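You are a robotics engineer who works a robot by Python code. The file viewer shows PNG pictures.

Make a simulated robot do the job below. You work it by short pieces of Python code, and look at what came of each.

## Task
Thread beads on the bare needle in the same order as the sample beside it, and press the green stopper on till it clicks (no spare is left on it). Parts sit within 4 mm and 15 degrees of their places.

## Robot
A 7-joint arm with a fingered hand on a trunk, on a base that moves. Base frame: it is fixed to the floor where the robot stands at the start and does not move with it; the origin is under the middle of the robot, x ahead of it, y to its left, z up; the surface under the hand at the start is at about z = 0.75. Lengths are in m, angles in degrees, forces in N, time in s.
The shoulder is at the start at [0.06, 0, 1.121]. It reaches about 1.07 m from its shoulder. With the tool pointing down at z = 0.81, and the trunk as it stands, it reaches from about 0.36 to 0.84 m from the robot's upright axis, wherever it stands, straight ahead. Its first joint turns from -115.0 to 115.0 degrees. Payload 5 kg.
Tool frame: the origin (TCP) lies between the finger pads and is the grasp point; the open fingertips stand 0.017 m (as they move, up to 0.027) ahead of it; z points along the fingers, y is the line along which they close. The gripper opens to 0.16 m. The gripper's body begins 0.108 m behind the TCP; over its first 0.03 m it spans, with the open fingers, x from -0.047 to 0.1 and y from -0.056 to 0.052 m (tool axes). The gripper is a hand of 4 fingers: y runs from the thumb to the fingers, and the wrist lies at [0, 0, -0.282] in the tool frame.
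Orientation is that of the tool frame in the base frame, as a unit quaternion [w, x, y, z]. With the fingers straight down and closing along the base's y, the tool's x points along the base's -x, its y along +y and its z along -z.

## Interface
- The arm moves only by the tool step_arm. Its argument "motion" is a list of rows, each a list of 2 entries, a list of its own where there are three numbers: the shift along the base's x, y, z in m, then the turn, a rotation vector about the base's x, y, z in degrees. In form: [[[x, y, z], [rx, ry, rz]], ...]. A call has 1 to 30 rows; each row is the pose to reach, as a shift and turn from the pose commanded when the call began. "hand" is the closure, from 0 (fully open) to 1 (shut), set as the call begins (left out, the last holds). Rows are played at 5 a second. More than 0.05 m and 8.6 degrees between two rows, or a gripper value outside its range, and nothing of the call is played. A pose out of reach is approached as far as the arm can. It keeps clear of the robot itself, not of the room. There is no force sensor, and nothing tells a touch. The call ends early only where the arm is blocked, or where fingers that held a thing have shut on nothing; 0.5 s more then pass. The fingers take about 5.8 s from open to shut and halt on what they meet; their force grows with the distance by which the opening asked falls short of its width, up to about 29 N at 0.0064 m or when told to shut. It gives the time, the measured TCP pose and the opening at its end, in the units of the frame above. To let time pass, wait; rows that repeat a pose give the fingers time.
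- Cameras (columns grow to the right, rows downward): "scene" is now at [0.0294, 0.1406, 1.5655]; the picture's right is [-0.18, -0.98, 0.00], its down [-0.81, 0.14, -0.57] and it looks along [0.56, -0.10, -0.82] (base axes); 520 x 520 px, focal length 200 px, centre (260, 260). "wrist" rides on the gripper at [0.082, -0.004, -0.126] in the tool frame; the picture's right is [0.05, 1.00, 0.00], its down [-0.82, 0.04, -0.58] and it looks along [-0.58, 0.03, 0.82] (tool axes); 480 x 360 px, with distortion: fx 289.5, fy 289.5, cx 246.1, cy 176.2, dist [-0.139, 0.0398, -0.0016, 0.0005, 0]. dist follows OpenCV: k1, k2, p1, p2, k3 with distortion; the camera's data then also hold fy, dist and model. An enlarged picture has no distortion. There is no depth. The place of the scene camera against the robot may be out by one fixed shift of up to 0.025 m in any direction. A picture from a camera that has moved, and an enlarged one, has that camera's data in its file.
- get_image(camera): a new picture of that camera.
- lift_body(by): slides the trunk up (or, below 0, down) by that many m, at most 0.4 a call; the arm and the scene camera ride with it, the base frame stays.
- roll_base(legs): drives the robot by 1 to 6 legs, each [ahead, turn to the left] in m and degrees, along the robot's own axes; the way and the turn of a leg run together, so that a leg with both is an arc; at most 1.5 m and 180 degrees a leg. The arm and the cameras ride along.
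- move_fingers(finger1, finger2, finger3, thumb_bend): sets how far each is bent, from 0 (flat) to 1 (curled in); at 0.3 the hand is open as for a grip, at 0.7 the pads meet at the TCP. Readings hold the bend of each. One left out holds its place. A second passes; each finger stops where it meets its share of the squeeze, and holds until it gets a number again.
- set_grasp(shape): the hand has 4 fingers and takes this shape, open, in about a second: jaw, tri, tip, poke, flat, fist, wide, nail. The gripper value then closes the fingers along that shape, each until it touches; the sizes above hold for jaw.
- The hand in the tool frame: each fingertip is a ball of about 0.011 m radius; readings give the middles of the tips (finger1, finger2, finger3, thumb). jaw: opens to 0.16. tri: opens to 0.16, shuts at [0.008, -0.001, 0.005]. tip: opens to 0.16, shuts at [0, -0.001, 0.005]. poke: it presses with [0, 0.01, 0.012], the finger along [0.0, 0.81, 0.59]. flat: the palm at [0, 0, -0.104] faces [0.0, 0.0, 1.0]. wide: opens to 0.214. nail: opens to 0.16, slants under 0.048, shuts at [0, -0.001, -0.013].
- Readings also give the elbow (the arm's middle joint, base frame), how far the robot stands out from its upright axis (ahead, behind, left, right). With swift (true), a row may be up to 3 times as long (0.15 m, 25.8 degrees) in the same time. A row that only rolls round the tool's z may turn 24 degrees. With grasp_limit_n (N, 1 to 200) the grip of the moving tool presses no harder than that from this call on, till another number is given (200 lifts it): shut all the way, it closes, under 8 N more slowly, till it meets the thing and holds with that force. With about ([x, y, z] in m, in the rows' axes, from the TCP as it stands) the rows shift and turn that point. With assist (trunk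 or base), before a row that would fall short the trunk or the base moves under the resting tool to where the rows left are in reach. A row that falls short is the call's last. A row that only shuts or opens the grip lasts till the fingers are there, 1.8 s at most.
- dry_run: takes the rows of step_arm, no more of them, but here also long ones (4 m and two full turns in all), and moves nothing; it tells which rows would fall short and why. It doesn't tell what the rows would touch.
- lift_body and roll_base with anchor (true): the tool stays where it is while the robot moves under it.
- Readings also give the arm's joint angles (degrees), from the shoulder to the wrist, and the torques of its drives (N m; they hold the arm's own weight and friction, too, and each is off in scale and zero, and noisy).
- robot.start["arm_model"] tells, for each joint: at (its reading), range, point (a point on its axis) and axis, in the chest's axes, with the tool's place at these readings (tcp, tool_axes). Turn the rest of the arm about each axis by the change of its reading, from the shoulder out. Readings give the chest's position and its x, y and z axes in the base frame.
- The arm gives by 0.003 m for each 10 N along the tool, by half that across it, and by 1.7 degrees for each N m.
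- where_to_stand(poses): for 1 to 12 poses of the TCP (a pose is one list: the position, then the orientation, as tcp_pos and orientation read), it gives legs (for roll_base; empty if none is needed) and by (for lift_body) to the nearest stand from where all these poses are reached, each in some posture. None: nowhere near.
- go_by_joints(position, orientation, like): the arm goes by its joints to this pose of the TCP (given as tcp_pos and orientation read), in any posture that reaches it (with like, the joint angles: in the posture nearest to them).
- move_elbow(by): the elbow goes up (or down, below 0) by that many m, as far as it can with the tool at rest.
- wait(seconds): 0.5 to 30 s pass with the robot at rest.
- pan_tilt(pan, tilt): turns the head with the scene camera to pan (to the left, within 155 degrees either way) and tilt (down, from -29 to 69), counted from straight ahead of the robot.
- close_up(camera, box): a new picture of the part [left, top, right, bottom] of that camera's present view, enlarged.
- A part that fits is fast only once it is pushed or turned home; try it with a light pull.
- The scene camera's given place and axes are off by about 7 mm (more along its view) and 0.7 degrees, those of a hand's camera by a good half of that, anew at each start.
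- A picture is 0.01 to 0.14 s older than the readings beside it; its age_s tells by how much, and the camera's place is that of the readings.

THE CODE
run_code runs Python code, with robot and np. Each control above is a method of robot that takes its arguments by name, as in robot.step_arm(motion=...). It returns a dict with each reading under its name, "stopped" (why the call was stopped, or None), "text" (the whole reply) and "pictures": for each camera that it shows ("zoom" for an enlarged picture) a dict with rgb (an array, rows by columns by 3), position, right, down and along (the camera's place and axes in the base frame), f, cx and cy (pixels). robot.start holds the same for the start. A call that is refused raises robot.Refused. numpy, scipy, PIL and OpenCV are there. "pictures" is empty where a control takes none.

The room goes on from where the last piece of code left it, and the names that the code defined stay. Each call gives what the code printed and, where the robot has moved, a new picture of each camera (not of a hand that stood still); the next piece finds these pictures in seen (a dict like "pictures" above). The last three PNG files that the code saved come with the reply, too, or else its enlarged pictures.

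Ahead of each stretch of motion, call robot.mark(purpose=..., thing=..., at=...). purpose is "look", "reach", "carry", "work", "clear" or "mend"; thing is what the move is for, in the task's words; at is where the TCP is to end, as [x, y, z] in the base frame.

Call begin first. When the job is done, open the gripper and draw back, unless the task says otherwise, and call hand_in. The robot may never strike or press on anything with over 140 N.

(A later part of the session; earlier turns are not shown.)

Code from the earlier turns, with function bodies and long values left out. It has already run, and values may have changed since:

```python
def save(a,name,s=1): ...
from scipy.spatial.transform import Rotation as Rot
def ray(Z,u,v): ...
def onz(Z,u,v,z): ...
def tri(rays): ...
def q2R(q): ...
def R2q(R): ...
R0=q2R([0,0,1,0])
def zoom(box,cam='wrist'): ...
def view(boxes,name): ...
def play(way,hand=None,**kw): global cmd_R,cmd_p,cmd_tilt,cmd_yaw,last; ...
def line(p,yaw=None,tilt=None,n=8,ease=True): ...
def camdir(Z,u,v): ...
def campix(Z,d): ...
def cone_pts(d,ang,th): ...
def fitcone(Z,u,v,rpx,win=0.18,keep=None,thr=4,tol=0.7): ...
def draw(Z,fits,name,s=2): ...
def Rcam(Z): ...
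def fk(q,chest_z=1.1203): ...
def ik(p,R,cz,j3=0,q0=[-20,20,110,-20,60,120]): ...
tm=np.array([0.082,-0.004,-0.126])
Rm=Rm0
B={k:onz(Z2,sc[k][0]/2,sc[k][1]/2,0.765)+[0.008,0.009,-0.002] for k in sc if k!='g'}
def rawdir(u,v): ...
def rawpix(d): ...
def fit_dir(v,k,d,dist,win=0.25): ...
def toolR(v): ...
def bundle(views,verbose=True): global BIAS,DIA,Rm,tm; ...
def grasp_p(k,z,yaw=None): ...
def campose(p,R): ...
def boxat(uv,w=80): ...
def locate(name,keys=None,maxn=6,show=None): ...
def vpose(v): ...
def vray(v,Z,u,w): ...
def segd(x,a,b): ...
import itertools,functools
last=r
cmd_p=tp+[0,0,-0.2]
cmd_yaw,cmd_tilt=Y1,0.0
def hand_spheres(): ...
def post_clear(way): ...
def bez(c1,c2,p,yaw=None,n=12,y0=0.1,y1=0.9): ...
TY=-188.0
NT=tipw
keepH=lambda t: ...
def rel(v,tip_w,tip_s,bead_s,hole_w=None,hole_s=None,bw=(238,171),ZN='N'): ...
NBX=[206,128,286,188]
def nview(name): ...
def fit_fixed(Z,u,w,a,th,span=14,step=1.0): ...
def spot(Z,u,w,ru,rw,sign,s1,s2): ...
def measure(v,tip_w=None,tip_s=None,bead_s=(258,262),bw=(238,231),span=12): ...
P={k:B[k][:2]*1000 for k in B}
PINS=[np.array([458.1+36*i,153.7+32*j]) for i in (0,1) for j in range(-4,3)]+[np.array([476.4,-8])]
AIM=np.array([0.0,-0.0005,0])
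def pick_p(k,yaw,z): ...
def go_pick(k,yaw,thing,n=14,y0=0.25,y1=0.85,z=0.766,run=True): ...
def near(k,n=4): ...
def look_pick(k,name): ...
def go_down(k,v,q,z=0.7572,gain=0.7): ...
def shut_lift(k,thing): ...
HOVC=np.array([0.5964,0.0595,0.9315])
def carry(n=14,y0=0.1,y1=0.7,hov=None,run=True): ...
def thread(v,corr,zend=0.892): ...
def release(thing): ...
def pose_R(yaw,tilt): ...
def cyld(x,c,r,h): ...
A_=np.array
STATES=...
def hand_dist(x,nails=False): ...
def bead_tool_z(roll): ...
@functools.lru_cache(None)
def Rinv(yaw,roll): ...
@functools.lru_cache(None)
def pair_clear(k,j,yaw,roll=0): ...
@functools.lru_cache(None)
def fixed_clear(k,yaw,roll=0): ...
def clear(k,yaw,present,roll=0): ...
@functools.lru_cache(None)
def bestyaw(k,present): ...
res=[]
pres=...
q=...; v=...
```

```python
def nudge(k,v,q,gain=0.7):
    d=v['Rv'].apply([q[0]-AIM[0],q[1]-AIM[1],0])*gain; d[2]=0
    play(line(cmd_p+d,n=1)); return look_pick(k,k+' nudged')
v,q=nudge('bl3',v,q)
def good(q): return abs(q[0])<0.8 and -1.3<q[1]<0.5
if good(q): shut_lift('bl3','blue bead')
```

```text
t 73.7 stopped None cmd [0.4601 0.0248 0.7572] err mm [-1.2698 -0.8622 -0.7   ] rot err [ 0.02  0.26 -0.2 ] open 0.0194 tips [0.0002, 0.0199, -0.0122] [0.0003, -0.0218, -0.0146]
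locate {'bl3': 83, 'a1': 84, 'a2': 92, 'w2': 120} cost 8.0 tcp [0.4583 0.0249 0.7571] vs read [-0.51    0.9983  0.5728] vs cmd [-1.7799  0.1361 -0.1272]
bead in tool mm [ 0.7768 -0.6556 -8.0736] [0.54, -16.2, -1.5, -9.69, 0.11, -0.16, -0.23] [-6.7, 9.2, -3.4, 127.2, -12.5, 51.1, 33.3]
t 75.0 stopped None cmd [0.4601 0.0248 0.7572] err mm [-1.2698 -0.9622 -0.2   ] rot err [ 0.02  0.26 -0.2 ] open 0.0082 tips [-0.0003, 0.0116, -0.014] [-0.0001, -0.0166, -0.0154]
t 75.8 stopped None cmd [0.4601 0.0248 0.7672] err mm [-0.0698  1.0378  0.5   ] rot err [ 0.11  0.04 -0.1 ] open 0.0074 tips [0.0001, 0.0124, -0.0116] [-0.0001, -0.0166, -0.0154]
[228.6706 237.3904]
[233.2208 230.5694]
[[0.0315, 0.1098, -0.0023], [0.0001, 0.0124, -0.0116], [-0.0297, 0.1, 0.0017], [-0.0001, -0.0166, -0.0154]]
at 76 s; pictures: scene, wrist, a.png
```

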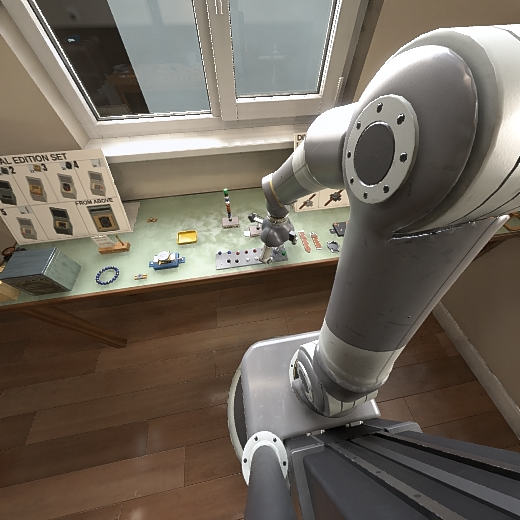

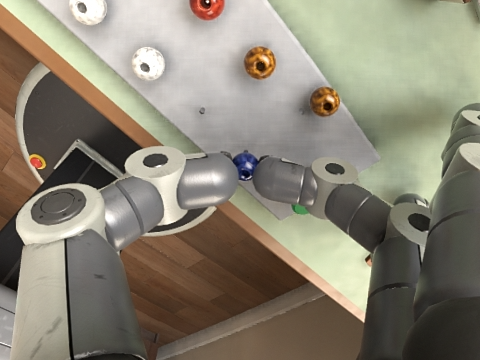

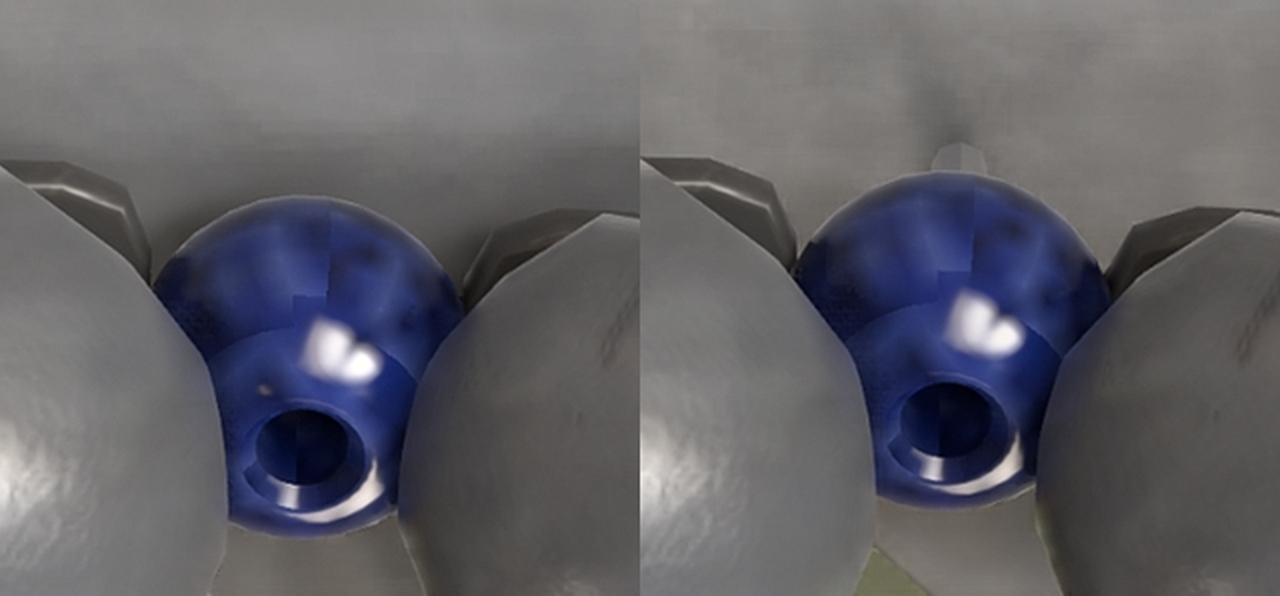

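```python
r=carry(hov=HOVC+[-0.0006,-0.0005,0]); v=nview('bl3 over'); off=measure(v)
```

```text
clear [44, 39, 36, 40, 54, 73, 89, 73, 60, 49, 39, 29, 19, 14] 62
t 79.0 stopped None cmd [0.5958 0.059  0.9315] err mm [ 0.7 -0.5  0.7] rot err [0.13 0.22 0.32] open 0.0074 tips [0.0001, 0.0124, -0.0116] [-0.0001, -0.0166, -0.0154]
n 51 46 r px 84.6 bead-tip mm [ 1.359   0.3591 18.0453] miss 0.22 in hand [ 1.033  -1.1751 -5.7581] uv [234.1957 230.3848] [255.4 251.6] tips [239.3436 132.3295] [259.8686 325.8817]
at 79 s; pictures: scene, wrist, m.png
```

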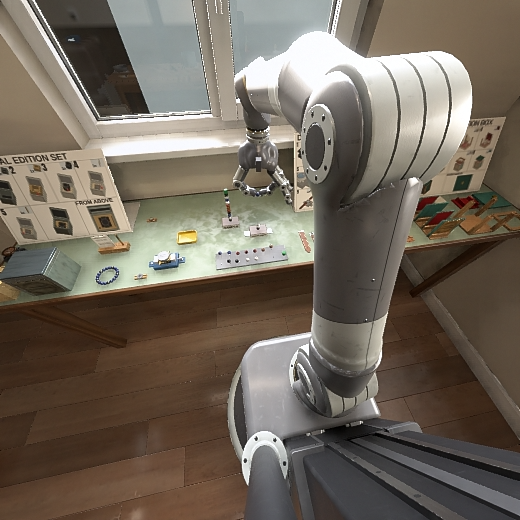

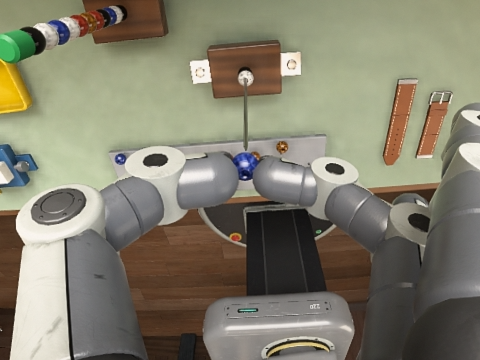

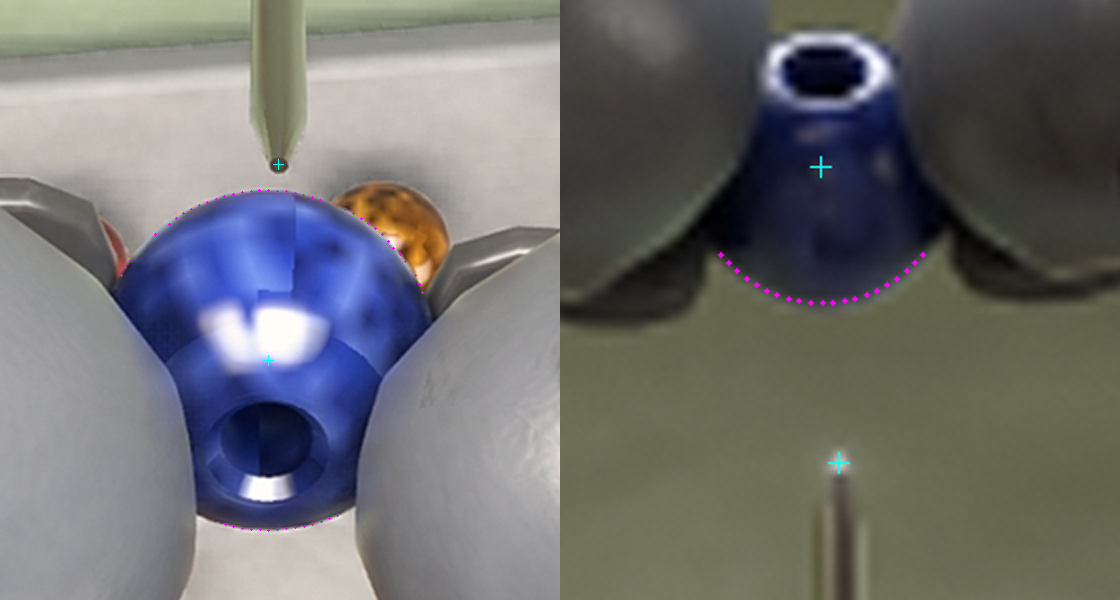

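```python
thread(v,(-0.0011,-0.0003))
```

```text
t 80.0 stopped None cmd [0.5947 0.0587 0.916 ] err mm [ 0.5    -0.5    -0.7547] rot err [0.13 0.22 0.32] open 0.0074 tips [0.0001, 0.0124, -0.0116] [-0.0001, -0.0166, -0.0154]
shift px [-0.6171 -1.5389] 44
t 81.1 stopped None cmd [0.595  0.0587 0.892 ] err mm [-0.1134 -1.1183 -0.6   ] rot err [0.13 0.22 0.32] open 0.0052 tips [-0.0005, 0.0124, -0.0111] [0.0006, -0.0168, -0.014]
at 81 s; pictures: scene, wrist, a.png
```

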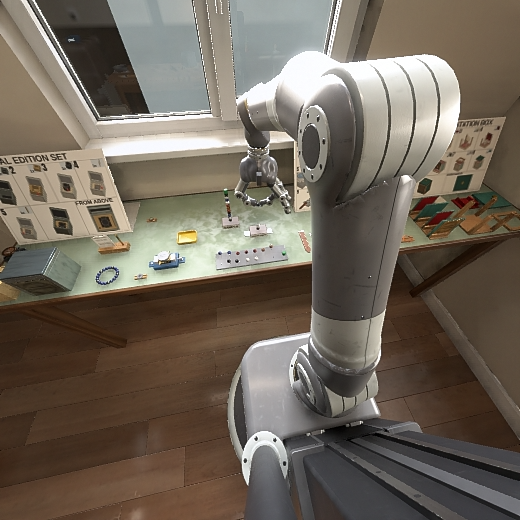

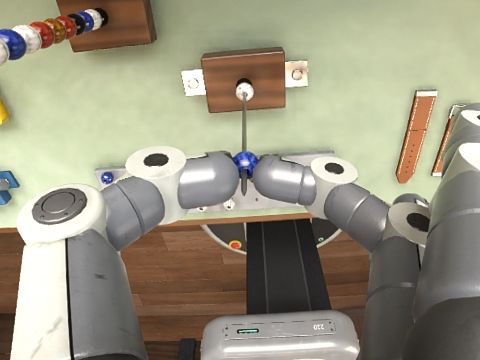

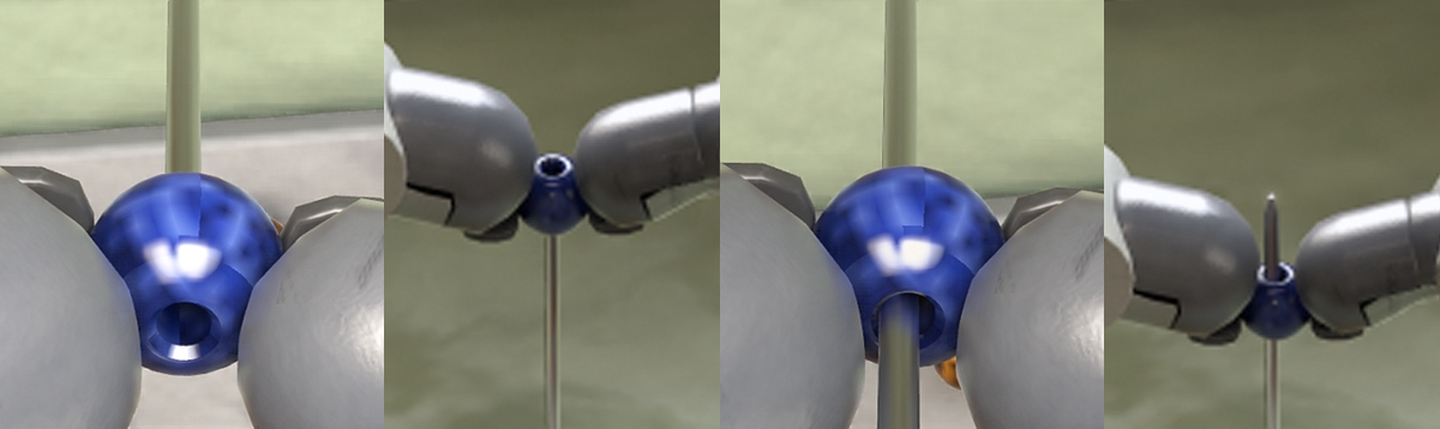

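```python
release('blue bead')
def bez(c1,c2,p,yaw=None,n=12,y0=0.1,y1=0.9,tilt=None):
    yaw=cmd_yaw if yaw is None else yaw; tilt=cmd_tilt if tilt is None else tilt
    t=np.linspace(0,1,400)[:,None]; C=(1-t)**3*cmd_p+3*(1-t)**2*t*np.array(c1)+3*(1-t)*t**2*np.array(c2)+t**3*np.array(p)
    Ls=np.r_[0,np.cumsum(np.linalg.norm(np.diff(C,axis=0),axis=1))]; Ls/=Ls[-1]
    s=np.arange(1,n+1)/n; s=0.2*s+0.8*(3*s**2-2*s**3); out=[]
    for i,k in enumerate(s):
        f=float(np.clip(((i+1)/n-y0)/(y1-y0),0,1))
        out.append((np.array([np.interp(k,Ls,C[:,j]) for j in range(3)]),cmd_yaw+(yaw-cmd_yaw)*f,cmd_tilt+(tilt-cmd_tilt)*f))
    return out
def pick_p(k,yaw,z,tilt=0):
    p=B[k]-pose_R(yaw,tilt).apply(AIM+[0,0,-0.007]); p[2]=z; return p
def go_pick(k,yaw,thing,n=14,y0=0.25,y1=0.85,z=0.766,run=True,tilt=0):
    tp=pick_p(k,yaw,z,tilt)
    way=bez(cmd_p+pose_R(cmd_yaw,0).apply([-0.09,0,0]),tp+[0,0,0.10],tp,yaw,n=n,y0=y0,y1=y1,tilt=tilt)
    cl=[post_clear([w]) for w in way]; print('clear',[c[0] for c in cl],min(c[1] for c in cl))
    assert min(c[0] for c in cl)>=0 and min(c[0] for c in cl[4:])>=8
    if not run: return way
    robot.mark(purpose='reach',thing=thing,at=pick_p(k,yaw,0.7575,tilt).tolist())
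    return play(way)
def look_pick(k,name):
    v=locate(name,keys=near(k),show='a.png'); d=B[k]-v['pv']; zz=v['Rv'].inv().apply(d)[2]; d[2]=0.007; q=v['Rv'].inv().apply(d); q[2]=zz
    print('bead in tool mm',q*1000,last['joint torques'],last['joint angles']); return v,q
def go_down(k,v,q,z=0.7572,gain=0.5):
    d=v['Rv'].apply([q[0]-AIM[0],q[1]-AIM[1],0])*gain; p=cmd_p+d; z0=cmd_p[2]
    play([(np.r_[p[:2],z0+(z-z0)*s],cmd_yaw,cmd_tilt) for s in (0.6,1.0)])
    return look_pick(k,k+' down')
def good(q): return abs(q[0])<0.0008 and -0.0013<q[1]<0.0005
r=go_pick('k2',-131,'black bead',n=15,tilt=5j,z=0.768)
v,q=look_pick('k2','k2 hover')
```

```text
t 82.6 stopped None cmd [0.595  0.0587 0.892 ] err mm [-0.2134 -1.0183 -1.    ] rot err [0.13 0.22 0.32] open 0.0188 tips [0.0006, 0.0199, -0.0113] [0.0, -0.0235, -0.0137]
clear [2, 8, 17, 31, 36, 27, 25, 22, 13, 14, 25, 38, 40, 40, 41] 55
t 86.1 stopped None cmd [0.4647 0.1891 0.768 ] err mm [-0.8591 -1.003   0.4   ] rot err [-0.1  -0.15  0.23] open 0.0188 tips [0.0006, 0.0199, -0.0113] [0.0, -0.0235, -0.0137]
locate {'k2': 87, 'bl2': 85, 'bl1': 91} cost 0.5 tcp [0.4631 0.1897 0.7691] vs read [-0.7047  1.5774  0.6936] vs cmd [-1.5639  0.5743  1.0936]
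bead in tool mm [0.5824 1.0922 3.9691] [0.71, -18.89, -0.83, -9.67, 0.07, -0.36, -0.18] [-21.2, 12.7, 7.8, 120.5, -23.3, 53.1, 62.0]
at 86 s; pictures: scene, wrist, a.png
```

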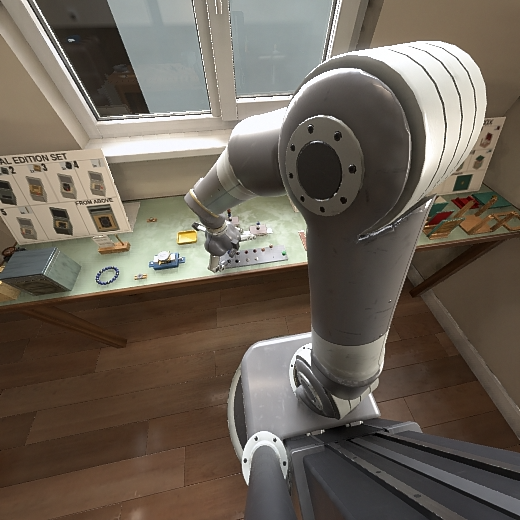

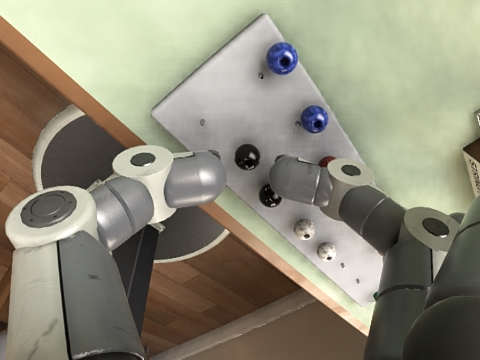

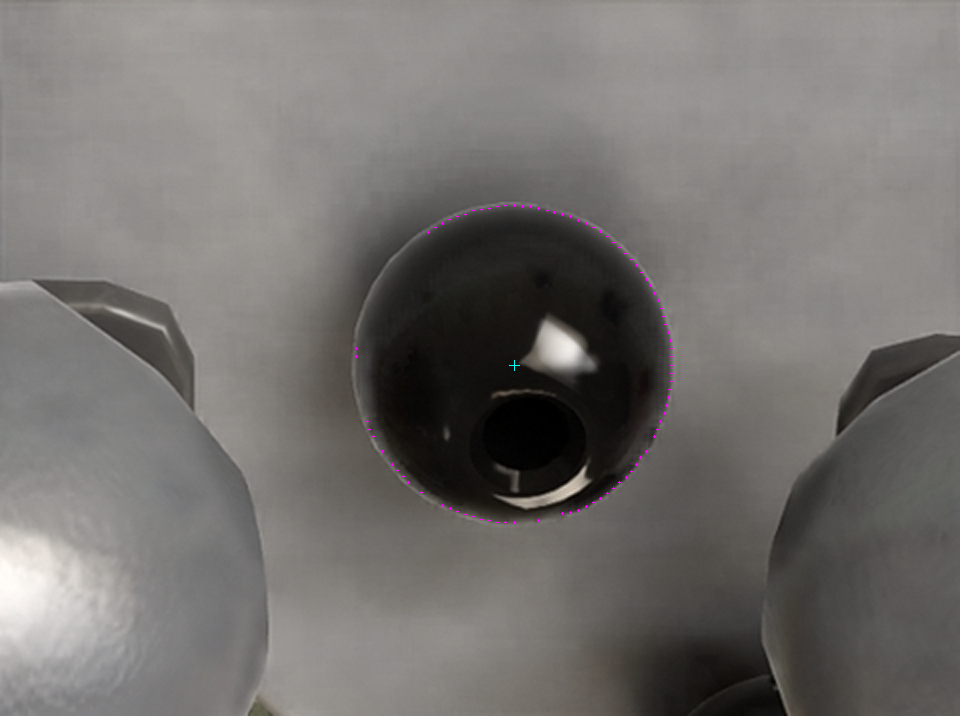

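```python
v,q=go_down('k2',v,q,z=0.7585,gain=0.6)
```

```text
t 86.9 stopped None cmd [0.4656 0.1887 0.7585] err mm [-0.3079 -0.7468 -0.4   ] rot err [-0.1  -0.15  0.23] open 0.0188 tips [0.0006, 0.0199, -0.0113] [0.0, -0.0235, -0.0137]
locate {'k2': 84, 'bl2': 92, 'bl1': 95} cost 4.9 tcp [0.4643 0.1879 0.7593] vs read [-1.0318 -0.1158  1.2401] vs cmd [-1.3398 -0.8626  0.8401]
bead in tool mm [ 1.1778 -0.9703 -5.9306] [0.11, -18.49, -0.87, -10.25, -0.05, -0.33, -0.16] [-21.1, 13.7, 7.6, 121.0, -23.1, 51.3, 62.6]
at 87 s; pictures: scene, wrist, a.png
```

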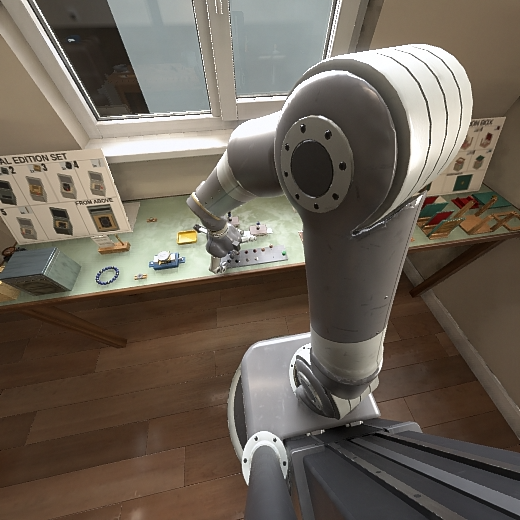

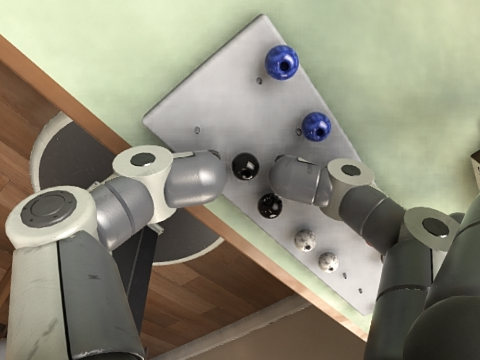

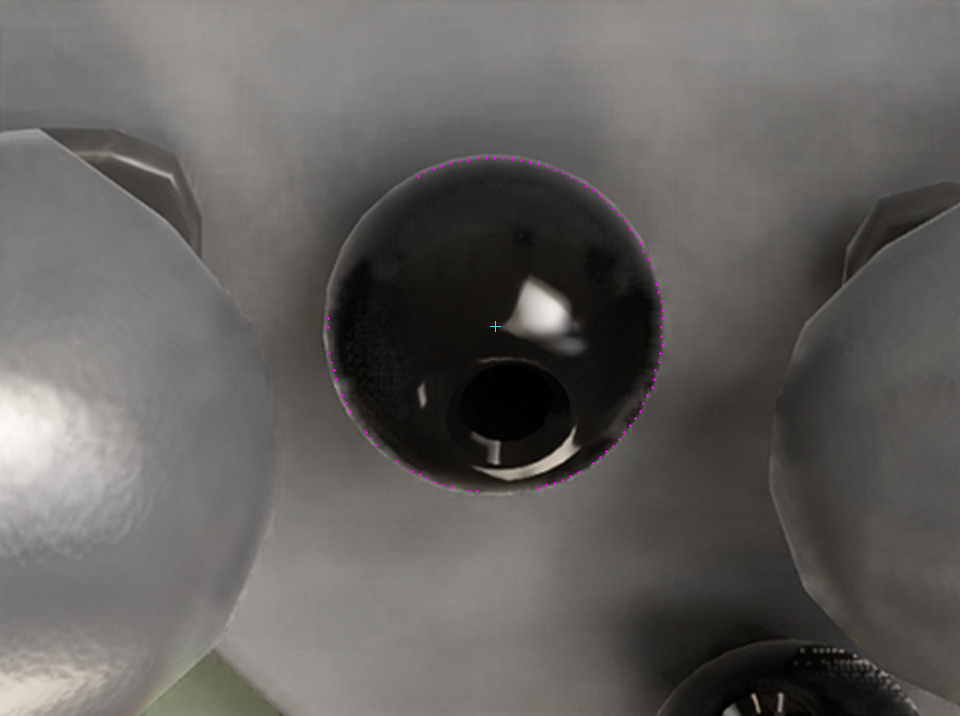

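```python
def nudge(k,v,q,gain=0.7,dz=0):
    d=v['Rv'].apply([q[0]-AIM[0],q[1]-AIM[1],0])*gain; d[2]=dz
    play(line(cmd_p+d,n=1)); return look_pick(k,k+' nudged')
v,q=nudge('k2',v,q,gain=0.8,dz=-0.0009)
if good(q): shut_lift('k2','black bead')
```

```text
t 87.4 stopped None cmd [0.4659 0.1897 0.7576] err mm [ 0.7594 -0.7046  2.    ] rot err [-0.1  -0.15  0.23] open 0.0188 tips [0.0006, 0.0199, -0.0113] [0.0, -0.0235, -0.0137]
locate {'k2': 84, 'bl1': 94} cost 0.4 tcp [0.4646 0.189  0.7588] vs read [-2.1277  0.0475 -0.7872] vs cmd [-1.3684 -0.6572  1.2128]
bead in tool mm [ 0.0859 -0.4281 -6.4085] [0.25, -18.47, -0.94, -10.12, 0.07, -0.33, -0.15] [-21.2, 13.8, 7.6, 120.9, -23.2, 51.3, 62.8]
t 88.7 stopped None cmd [0.4659 0.1897 0.7576] err mm [ 0.7594 -0.6046  2.3   ] rot err [-0.1  -0.15  0.23] open 0.0077 tips [0.0004, 0.0119, -0.0127] [0.0001, -0.0171, -0.0153]
t 89.5 stopped None cmd [0.4659 0.1897 0.7676] err mm [0.5594 0.1954 0.9   ] rot err [-0.1  -0.15  0.23] open 0.0062 tips [0.0008, 0.0118, -0.0126] [0.0, -0.0175, -0.0135]
[228.3576 237.7859]
[226.6615 236.9218]
[[0.0295, 0.0995, 0.0012], [0.0008, 0.0118, -0.0126], [-0.0305, 0.1003, 0.0022], [0.0, -0.0175, -0.0135]]
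at 89 s; pictures: scene, wrist, a.png
```

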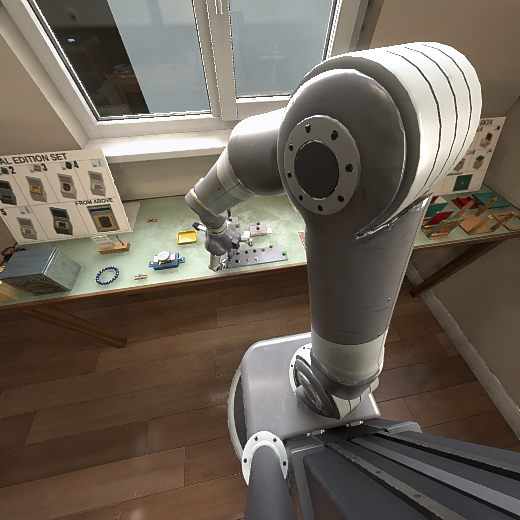

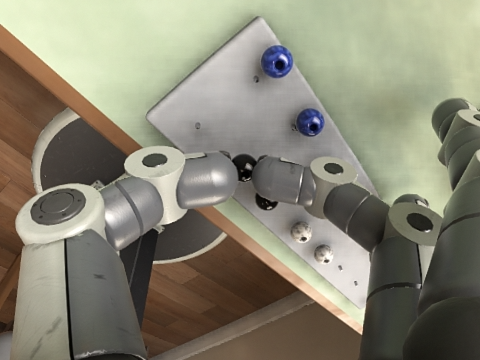

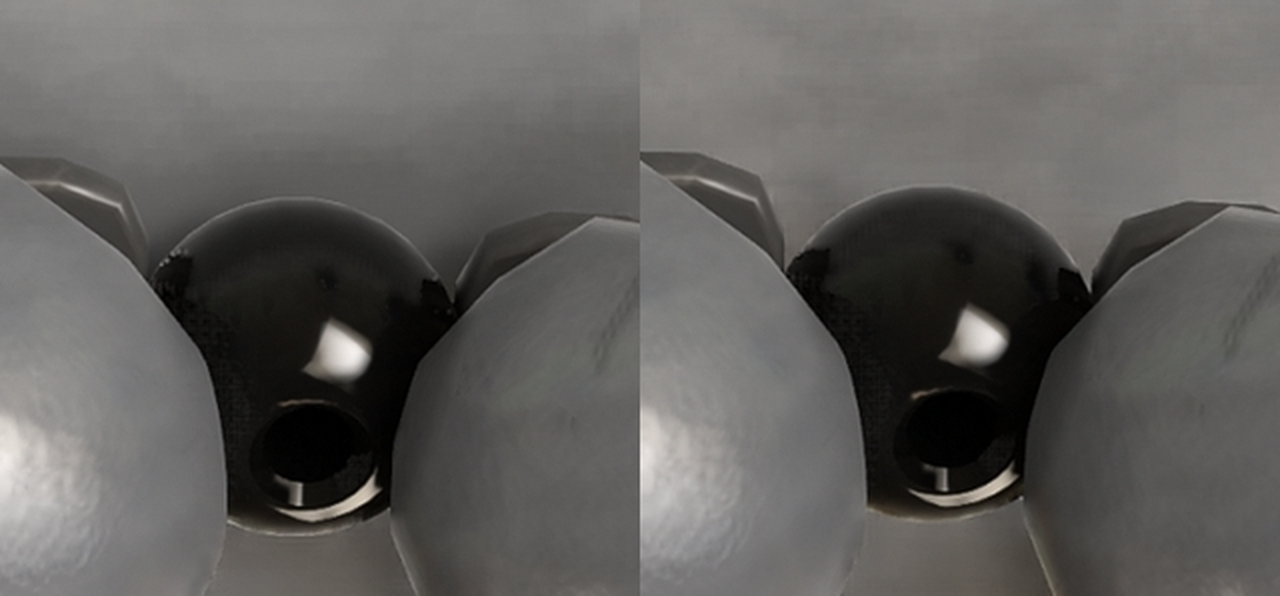

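```python
def inhand():
    Z=zoom(NBX); o=max((fitcone(Z,u,234,84.5,win=0.15,keep=keepH,thr=2) for u in (230,238)),key=lambda o:o['n']); d=Rm.apply(o['d']); return tm+d*(-0.0053-tm[2])/d[2],o
def carry(n=14,y0=0.1,y1=0.7,tilt=None,run=True,yaw=TY):
    tilt=cmd_tilt if tilt is None else tilt
    ih,o=inhand(); hov=NT+[-0.00015,-0.0004,0.0168]-pose_R(yaw,tilt).apply(ih); print('in hand',ih*1000)
    way=bez(cmd_p+[0,0,0.19],hov+[-0.012,0,0.06],hov,yaw,n=n,y0=y0,y1=y1,tilt=tilt)
    cl=[post_clear([w]) for w in way]; print('clear',[c[0] for c in cl],min(c[1] for c in cl))
    if not run: return way
    assert min(c[0] for c in cl)>=8
    play(way); v=nview('over'); measure(v,bw=tuple(o['uv'])); return v
v=carry(n=15,y0=0.05,y1=0.55)
```

```text
in hand [ 0.0591 -1.7521 -5.3   ]
clear [42, 37, 31, 30, 34, 41, 47, 50, 51, 57, 49, 39, 30, 18, 12] 60
t 92.8 stopped None cmd [0.5954 0.0577 0.9319] err mm [ 0.1814 -0.2604 -0.4729] rot err [-0.06 -0.01 -0.15] open 0.0061 tips [0.0008, 0.0118, -0.0126] [0.0, -0.0175, -0.0135]
n 47 55 r px 83.3 bead-tip mm [-0.9828 -0.6469 16.3397] miss 0.14 in hand [-0.0793 -1.6693 -4.8052] uv [227.5833 234.9511] [262.2 265. ] tips [203.8681 126.4918] [259.6355 325.9877]
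at 93 s; pictures: scene, wrist, m.png
```

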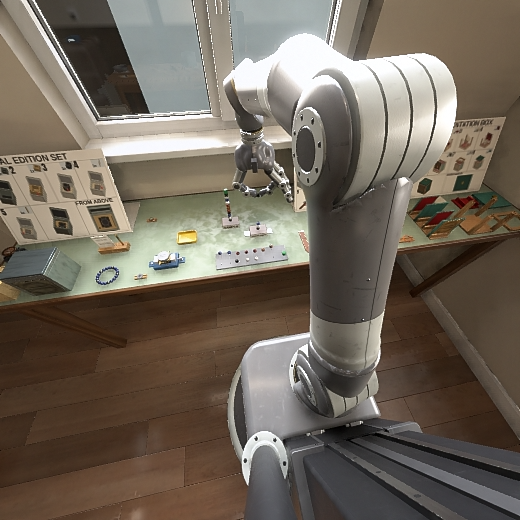

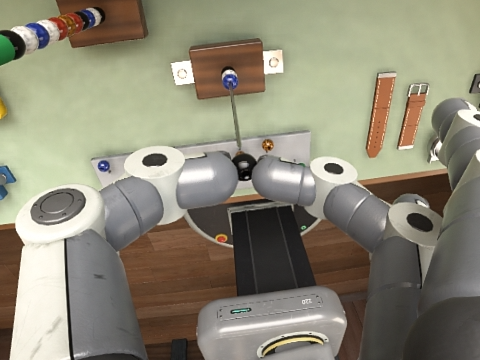

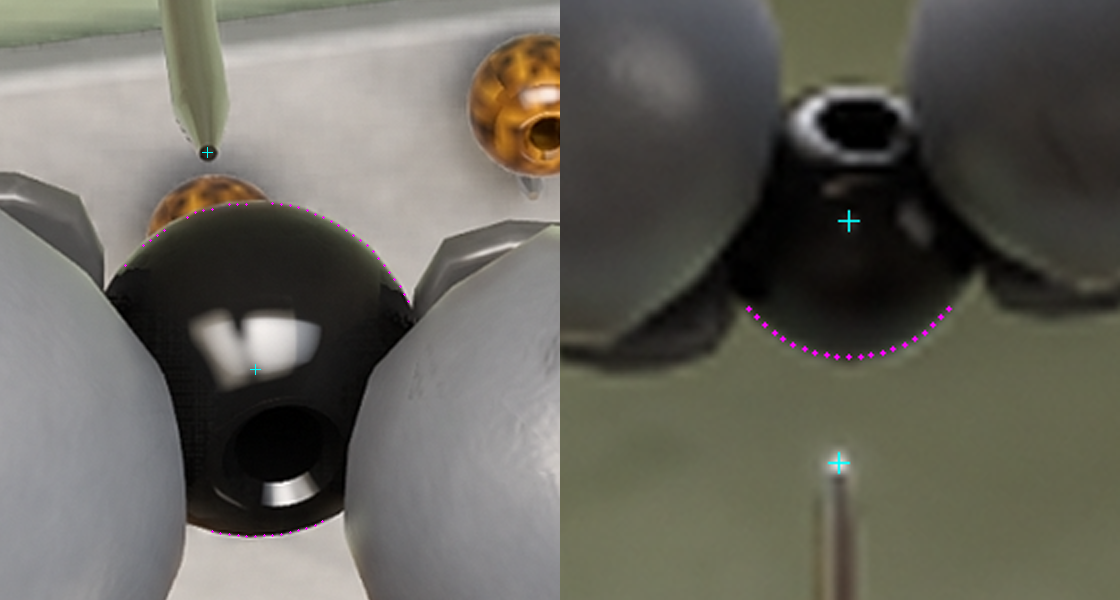

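```python
thread(v,(0.0008,0.0004))
```

```text
t 93.9 stopped None cmd [0.5962 0.0581 0.918 ] err mm [-0.3186 -0.6604 -0.1331] rot err [-0.28  0.01 -0.03] open 0.0061 tips [0.0008, 0.0118, -0.0126] [0.0, -0.0175, -0.0135]
shift px [-0.2477 -0.1056] 57
t 95.2 stopped None cmd [0.5962 0.0581 0.892 ] err mm [-0.3429 -0.7819 -0.5   ] rot err [-0.07 -0.12 -0.15] open 0.0061 tips [0.0008, 0.0118, -0.0126] [0.0, -0.0175, -0.0135]
at 95 s; pictures: scene, wrist, a.png
```

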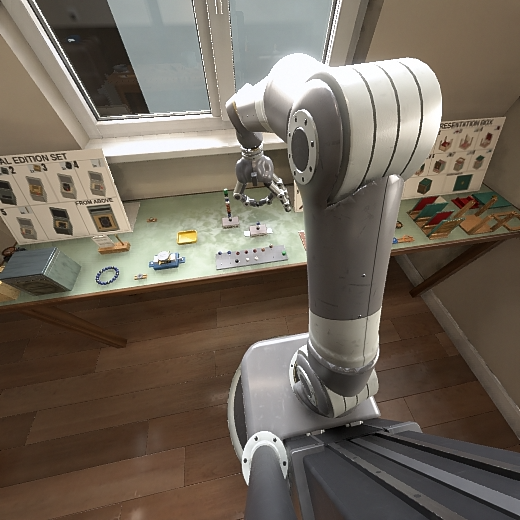

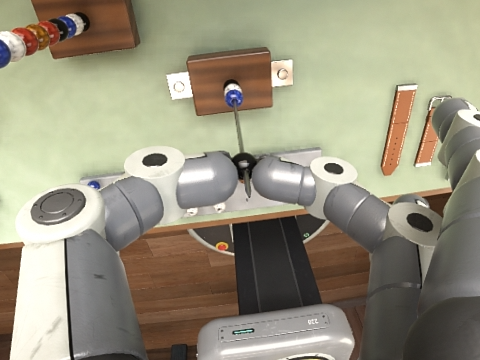

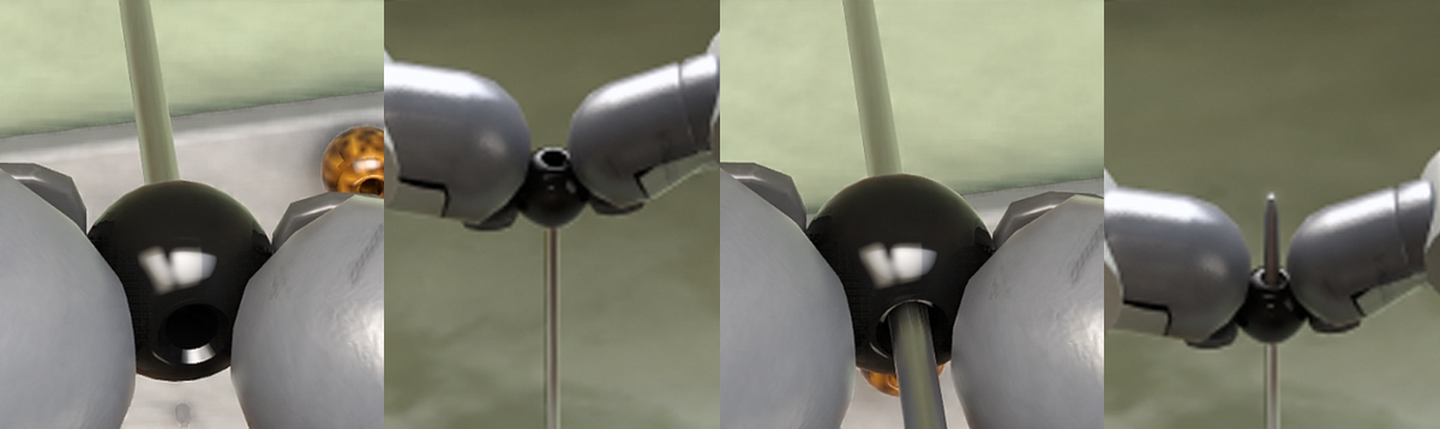

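```python
release('black bead')
r=go_pick('r3',-230,'red bead',n=13,y0=0.1,y1=0.55)
v,q=look_pick('r3','r3 hover')
if np.abs(q[:2]-AIM[:2]).max()<0.0025: v,q=go_down('r3',v,q)
```

```text
t 96.5 stopped None cmd [0.5962 0.0581 0.892 ] err mm [-0.2429 -0.6819 -0.7   ] rot err [-0.06 -0.12 -0.03] open 0.0191 tips [-0.0005, 0.0203, -0.012] [-0.0003, -0.0224, -0.0136]
clear [2, 5, 13, 25, 36, 45, 47, 37, 24, 17, 15, 15, 15] 50
t 99.4 stopped None cmd [0.4938 0.0896 0.766 ] err mm [0.4367 0.5859 0.7   ] rot err [-0.26 -0.01  0.2 ] open 0.0195 tips [-0.0005, 0.0203, -0.012] [-0.0003, -0.0224, -0.0136]
locate {'r3': 90, 'a1': 89, 'w1': 99, 'a2': 93} cost 7.0 tcp [0.4942 0.0898 0.7673] vs read [ 0.0378 -0.3578  0.5767] vs cmd [0.4744 0.2281 1.2767]
bead in tool mm [-0.113   0.0207  2.1278] [0.66, -19.54, -1.65, -9.48, 0.23, -0.13, -0.18] [-18.6, 13.6, -7.6, 119.4, -12.4, 55.0, 135.0]
t 100.2 stopped None cmd [0.4935 0.0895 0.7572] err mm [-0.1281 -0.9891 -0.2   ] rot err [-0.26 -0.01  0.2 ] open 0.0195 tips [-0.0005, 0.0203, -0.012] [-0.0003, -0.0224, -0.0136]
locate {'r3': 87, 'a1': 87, 'w1': 95, 'a2': 86} cost 8.7 tcp [0.4935 0.089  0.758 ] vs read [0.0814 0.4685 0.9549] vs cmd [-0.0466 -0.5206  0.7549]
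bead in tool mm [-0.305  -1.1253 -7.1949] [0.52, -19.41, -1.68, -9.36, 0.17, -0.15, -0.19] [-18.5, 14.3, -7.6, 120.1, -11.7, 53.3, 135.3]
at 100 s; pictures: scene, wrist, a.png
```

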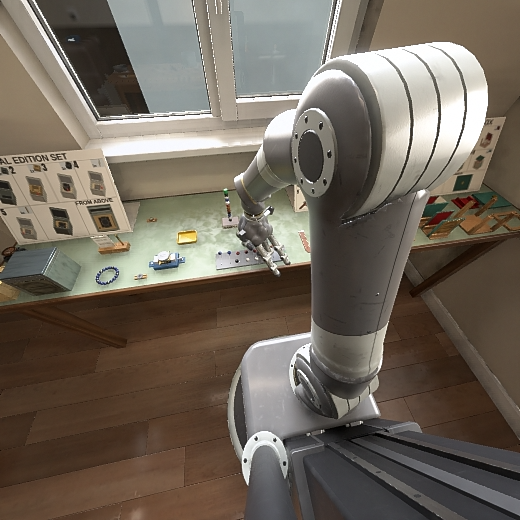

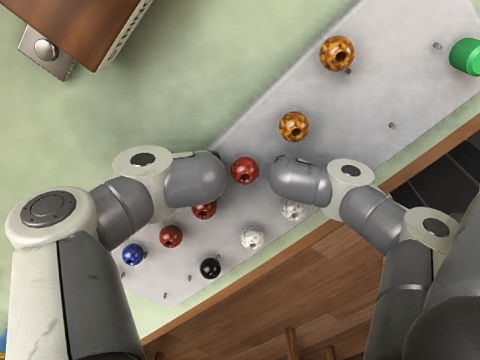

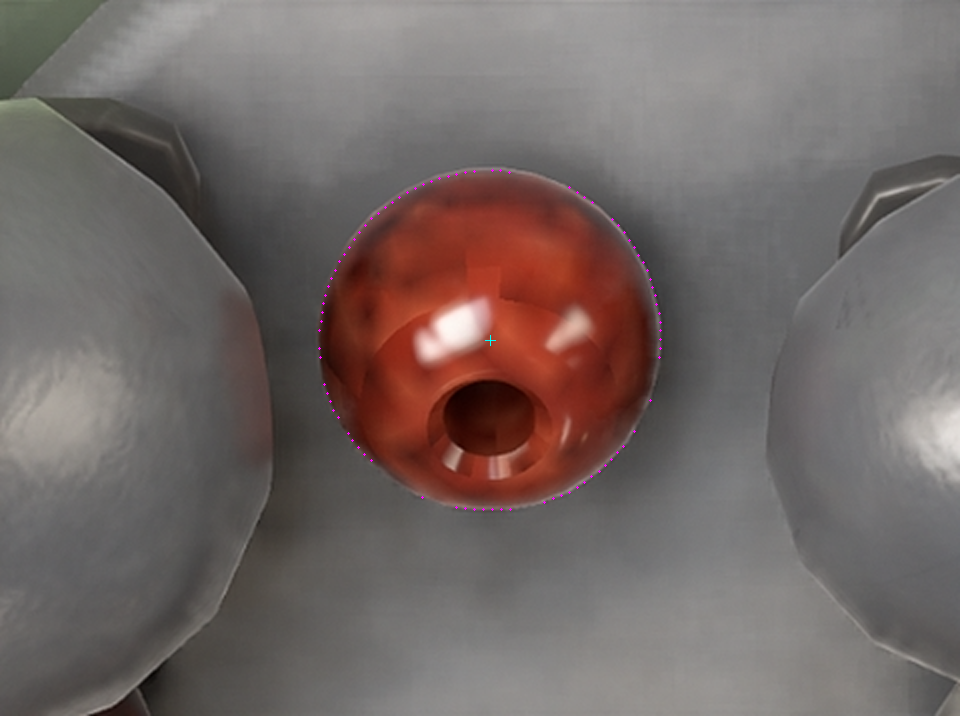

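```python
shut_lift('r3','red bead')
```

```text
t 101.5 stopped None cmd [0.4935 0.0895 0.7572] err mm [0.1719 0.5109 1.8   ] rot err [-0.2  -0.16  0.2 ] open 0.008 tips [-0.0004, 0.0118, -0.0132] [-0.0001, -0.0172, -0.0151]
t 102.3 stopped None cmd [0.4935 0.0895 0.7672] err mm [-0.7281 -0.0891  0.8   ] rot err [-0.2  -0.16  0.2 ] open 0.0054 tips [0.0, 0.0118, -0.0124] [-0.0004, -0.0175, -0.0135]
[230.3512 251.196 ]
[229.6576 241.9676]
[[0.0293, 0.1036, 0.0017], [0.0, 0.0118, -0.0124], [-0.0302, 0.1107, -0.0031], [-0.0004, -0.0175, -0.0135]]
at 102 s; pictures: scene, wrist, a.png
```

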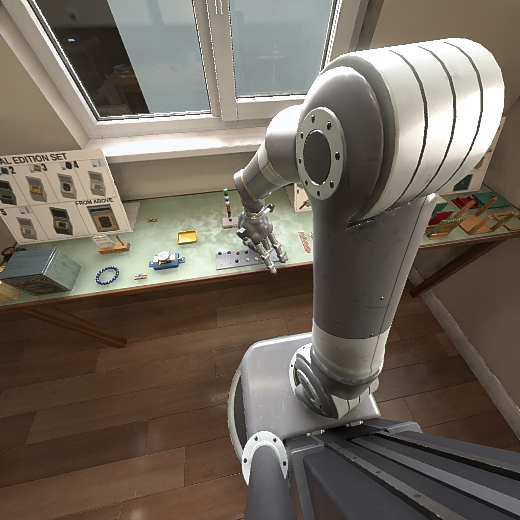

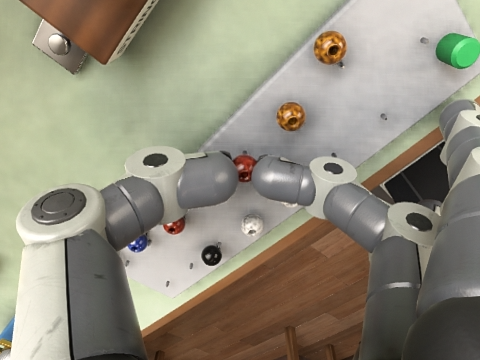

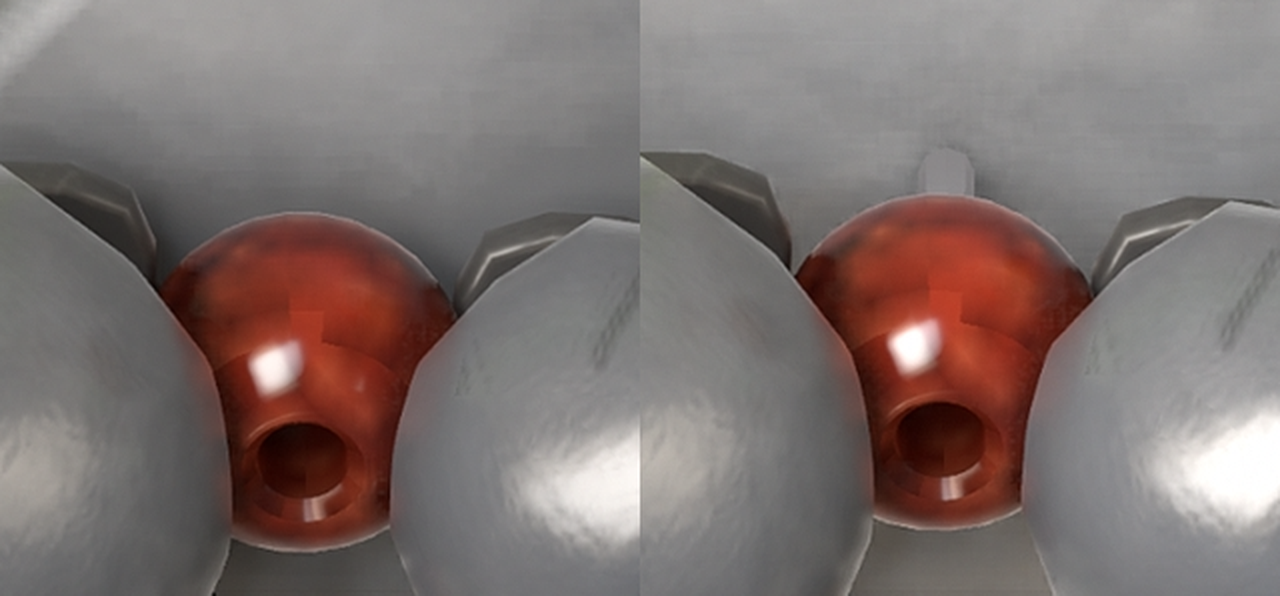

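```python
v=carry(n=13,y0=0.3,y1=0.8)
```

```text
in hand [-0.443  -1.4836 -5.3   ]
clear [15, 15, 21, 34, 50, 59, 56, 52, 49, 43, 31, 19, 13] 62
t 105.3 stopped None cmd [0.596  0.0583 0.9317] err mm [1.9835 0.3928 3.    ] rot err [ 0.24  0.1  -0.02] open 0.0054 tips [0.0, 0.0118, -0.0124] [-0.0004, -0.0175, -0.0135]
n 54 44 r px 83.9 bead-tip mm [-0.202   1.0777 19.1619] miss 0.3 in hand [-1.2715 -1.405  -3.9037] uv [230.0891 240.9476] [252.8 252.4] tips [243.0171 123.0888] [259.8587 326.0857]
at 105 s; pictures: scene, wrist, m.png
```

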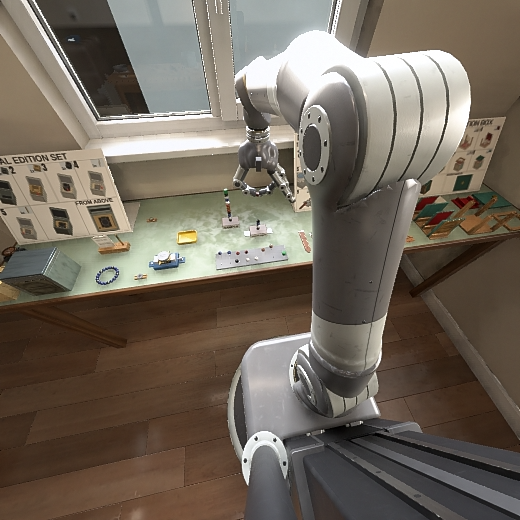

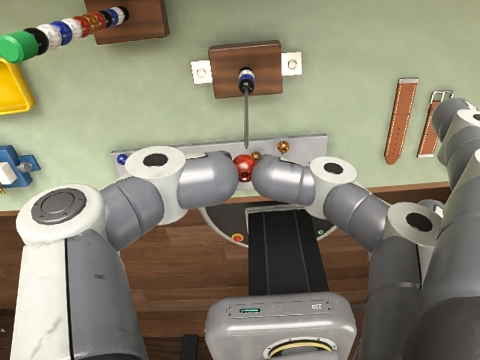

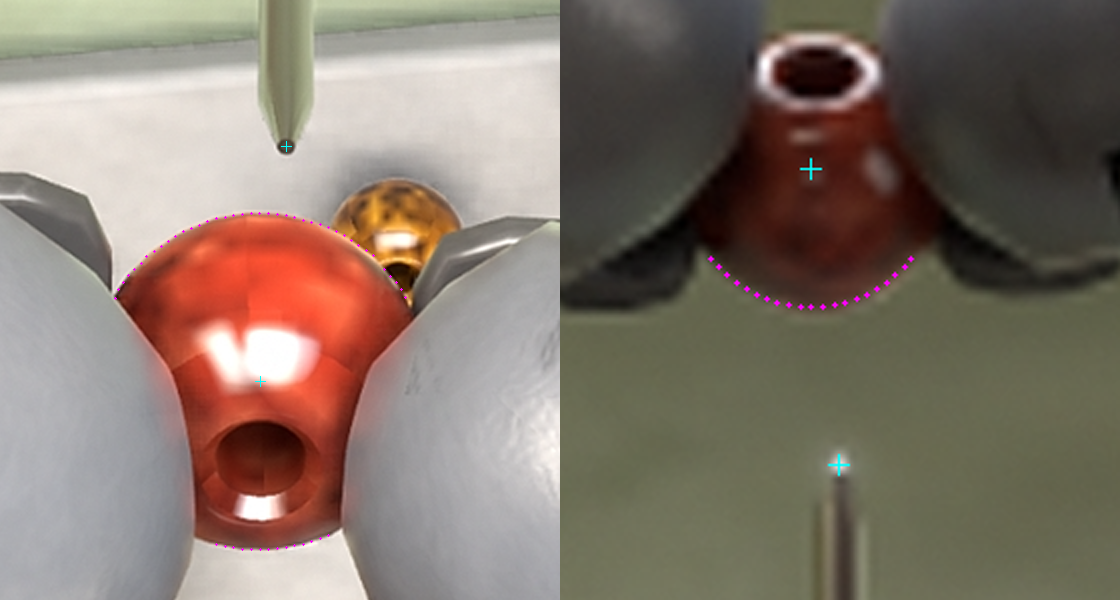

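```python
def remeasure(v0):
    v=nview('over'); measure(v,bw=tuple(v0['oH']['uv'])); return v
v=remeasure(v)
```

```text
n 54 44 r px 83.9 bead-tip mm [-0.2008  1.0786 19.1626] miss 0.3 in hand [-1.2705 -1.4058 -3.9044] uv [230.08   240.9421] [252.8 252.4] tips [243.02   123.0895] [259.8746 326.0909]
at 105 s; pictures: m.png
```

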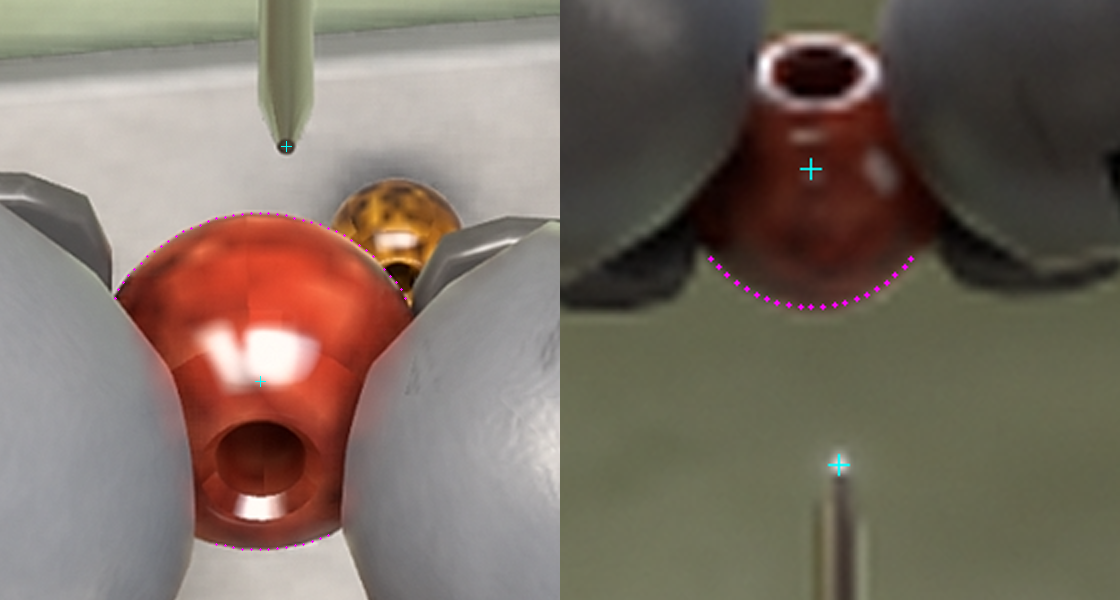

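```python
v['off'][2]-=0.0015
thread(v,(0.0005,-0.0006))
```

```text
t 106.4 stopped None cmd [0.5965 0.0577 0.9165] err mm [ 0.4835 -0.1072  1.1626] rot err [ 0.23 -0.02 -0.14] open 0.0054 tips [0.0, 0.0118, -0.0124] [-0.0004, -0.0175, -0.0135]
shift px [-0.9722  1.5858] 48
t 107.6 stopped None cmd [0.5962 0.0578 0.892 ] err mm [ 0.1841  0.5523 -0.7   ] rot err [ 0.24  0.1  -0.14] open 0.0052 tips [0.0, 0.0118, -0.0124] [-0.0004, -0.0175, -0.0135]
at 108 s; pictures: scene, wrist, a.png
```

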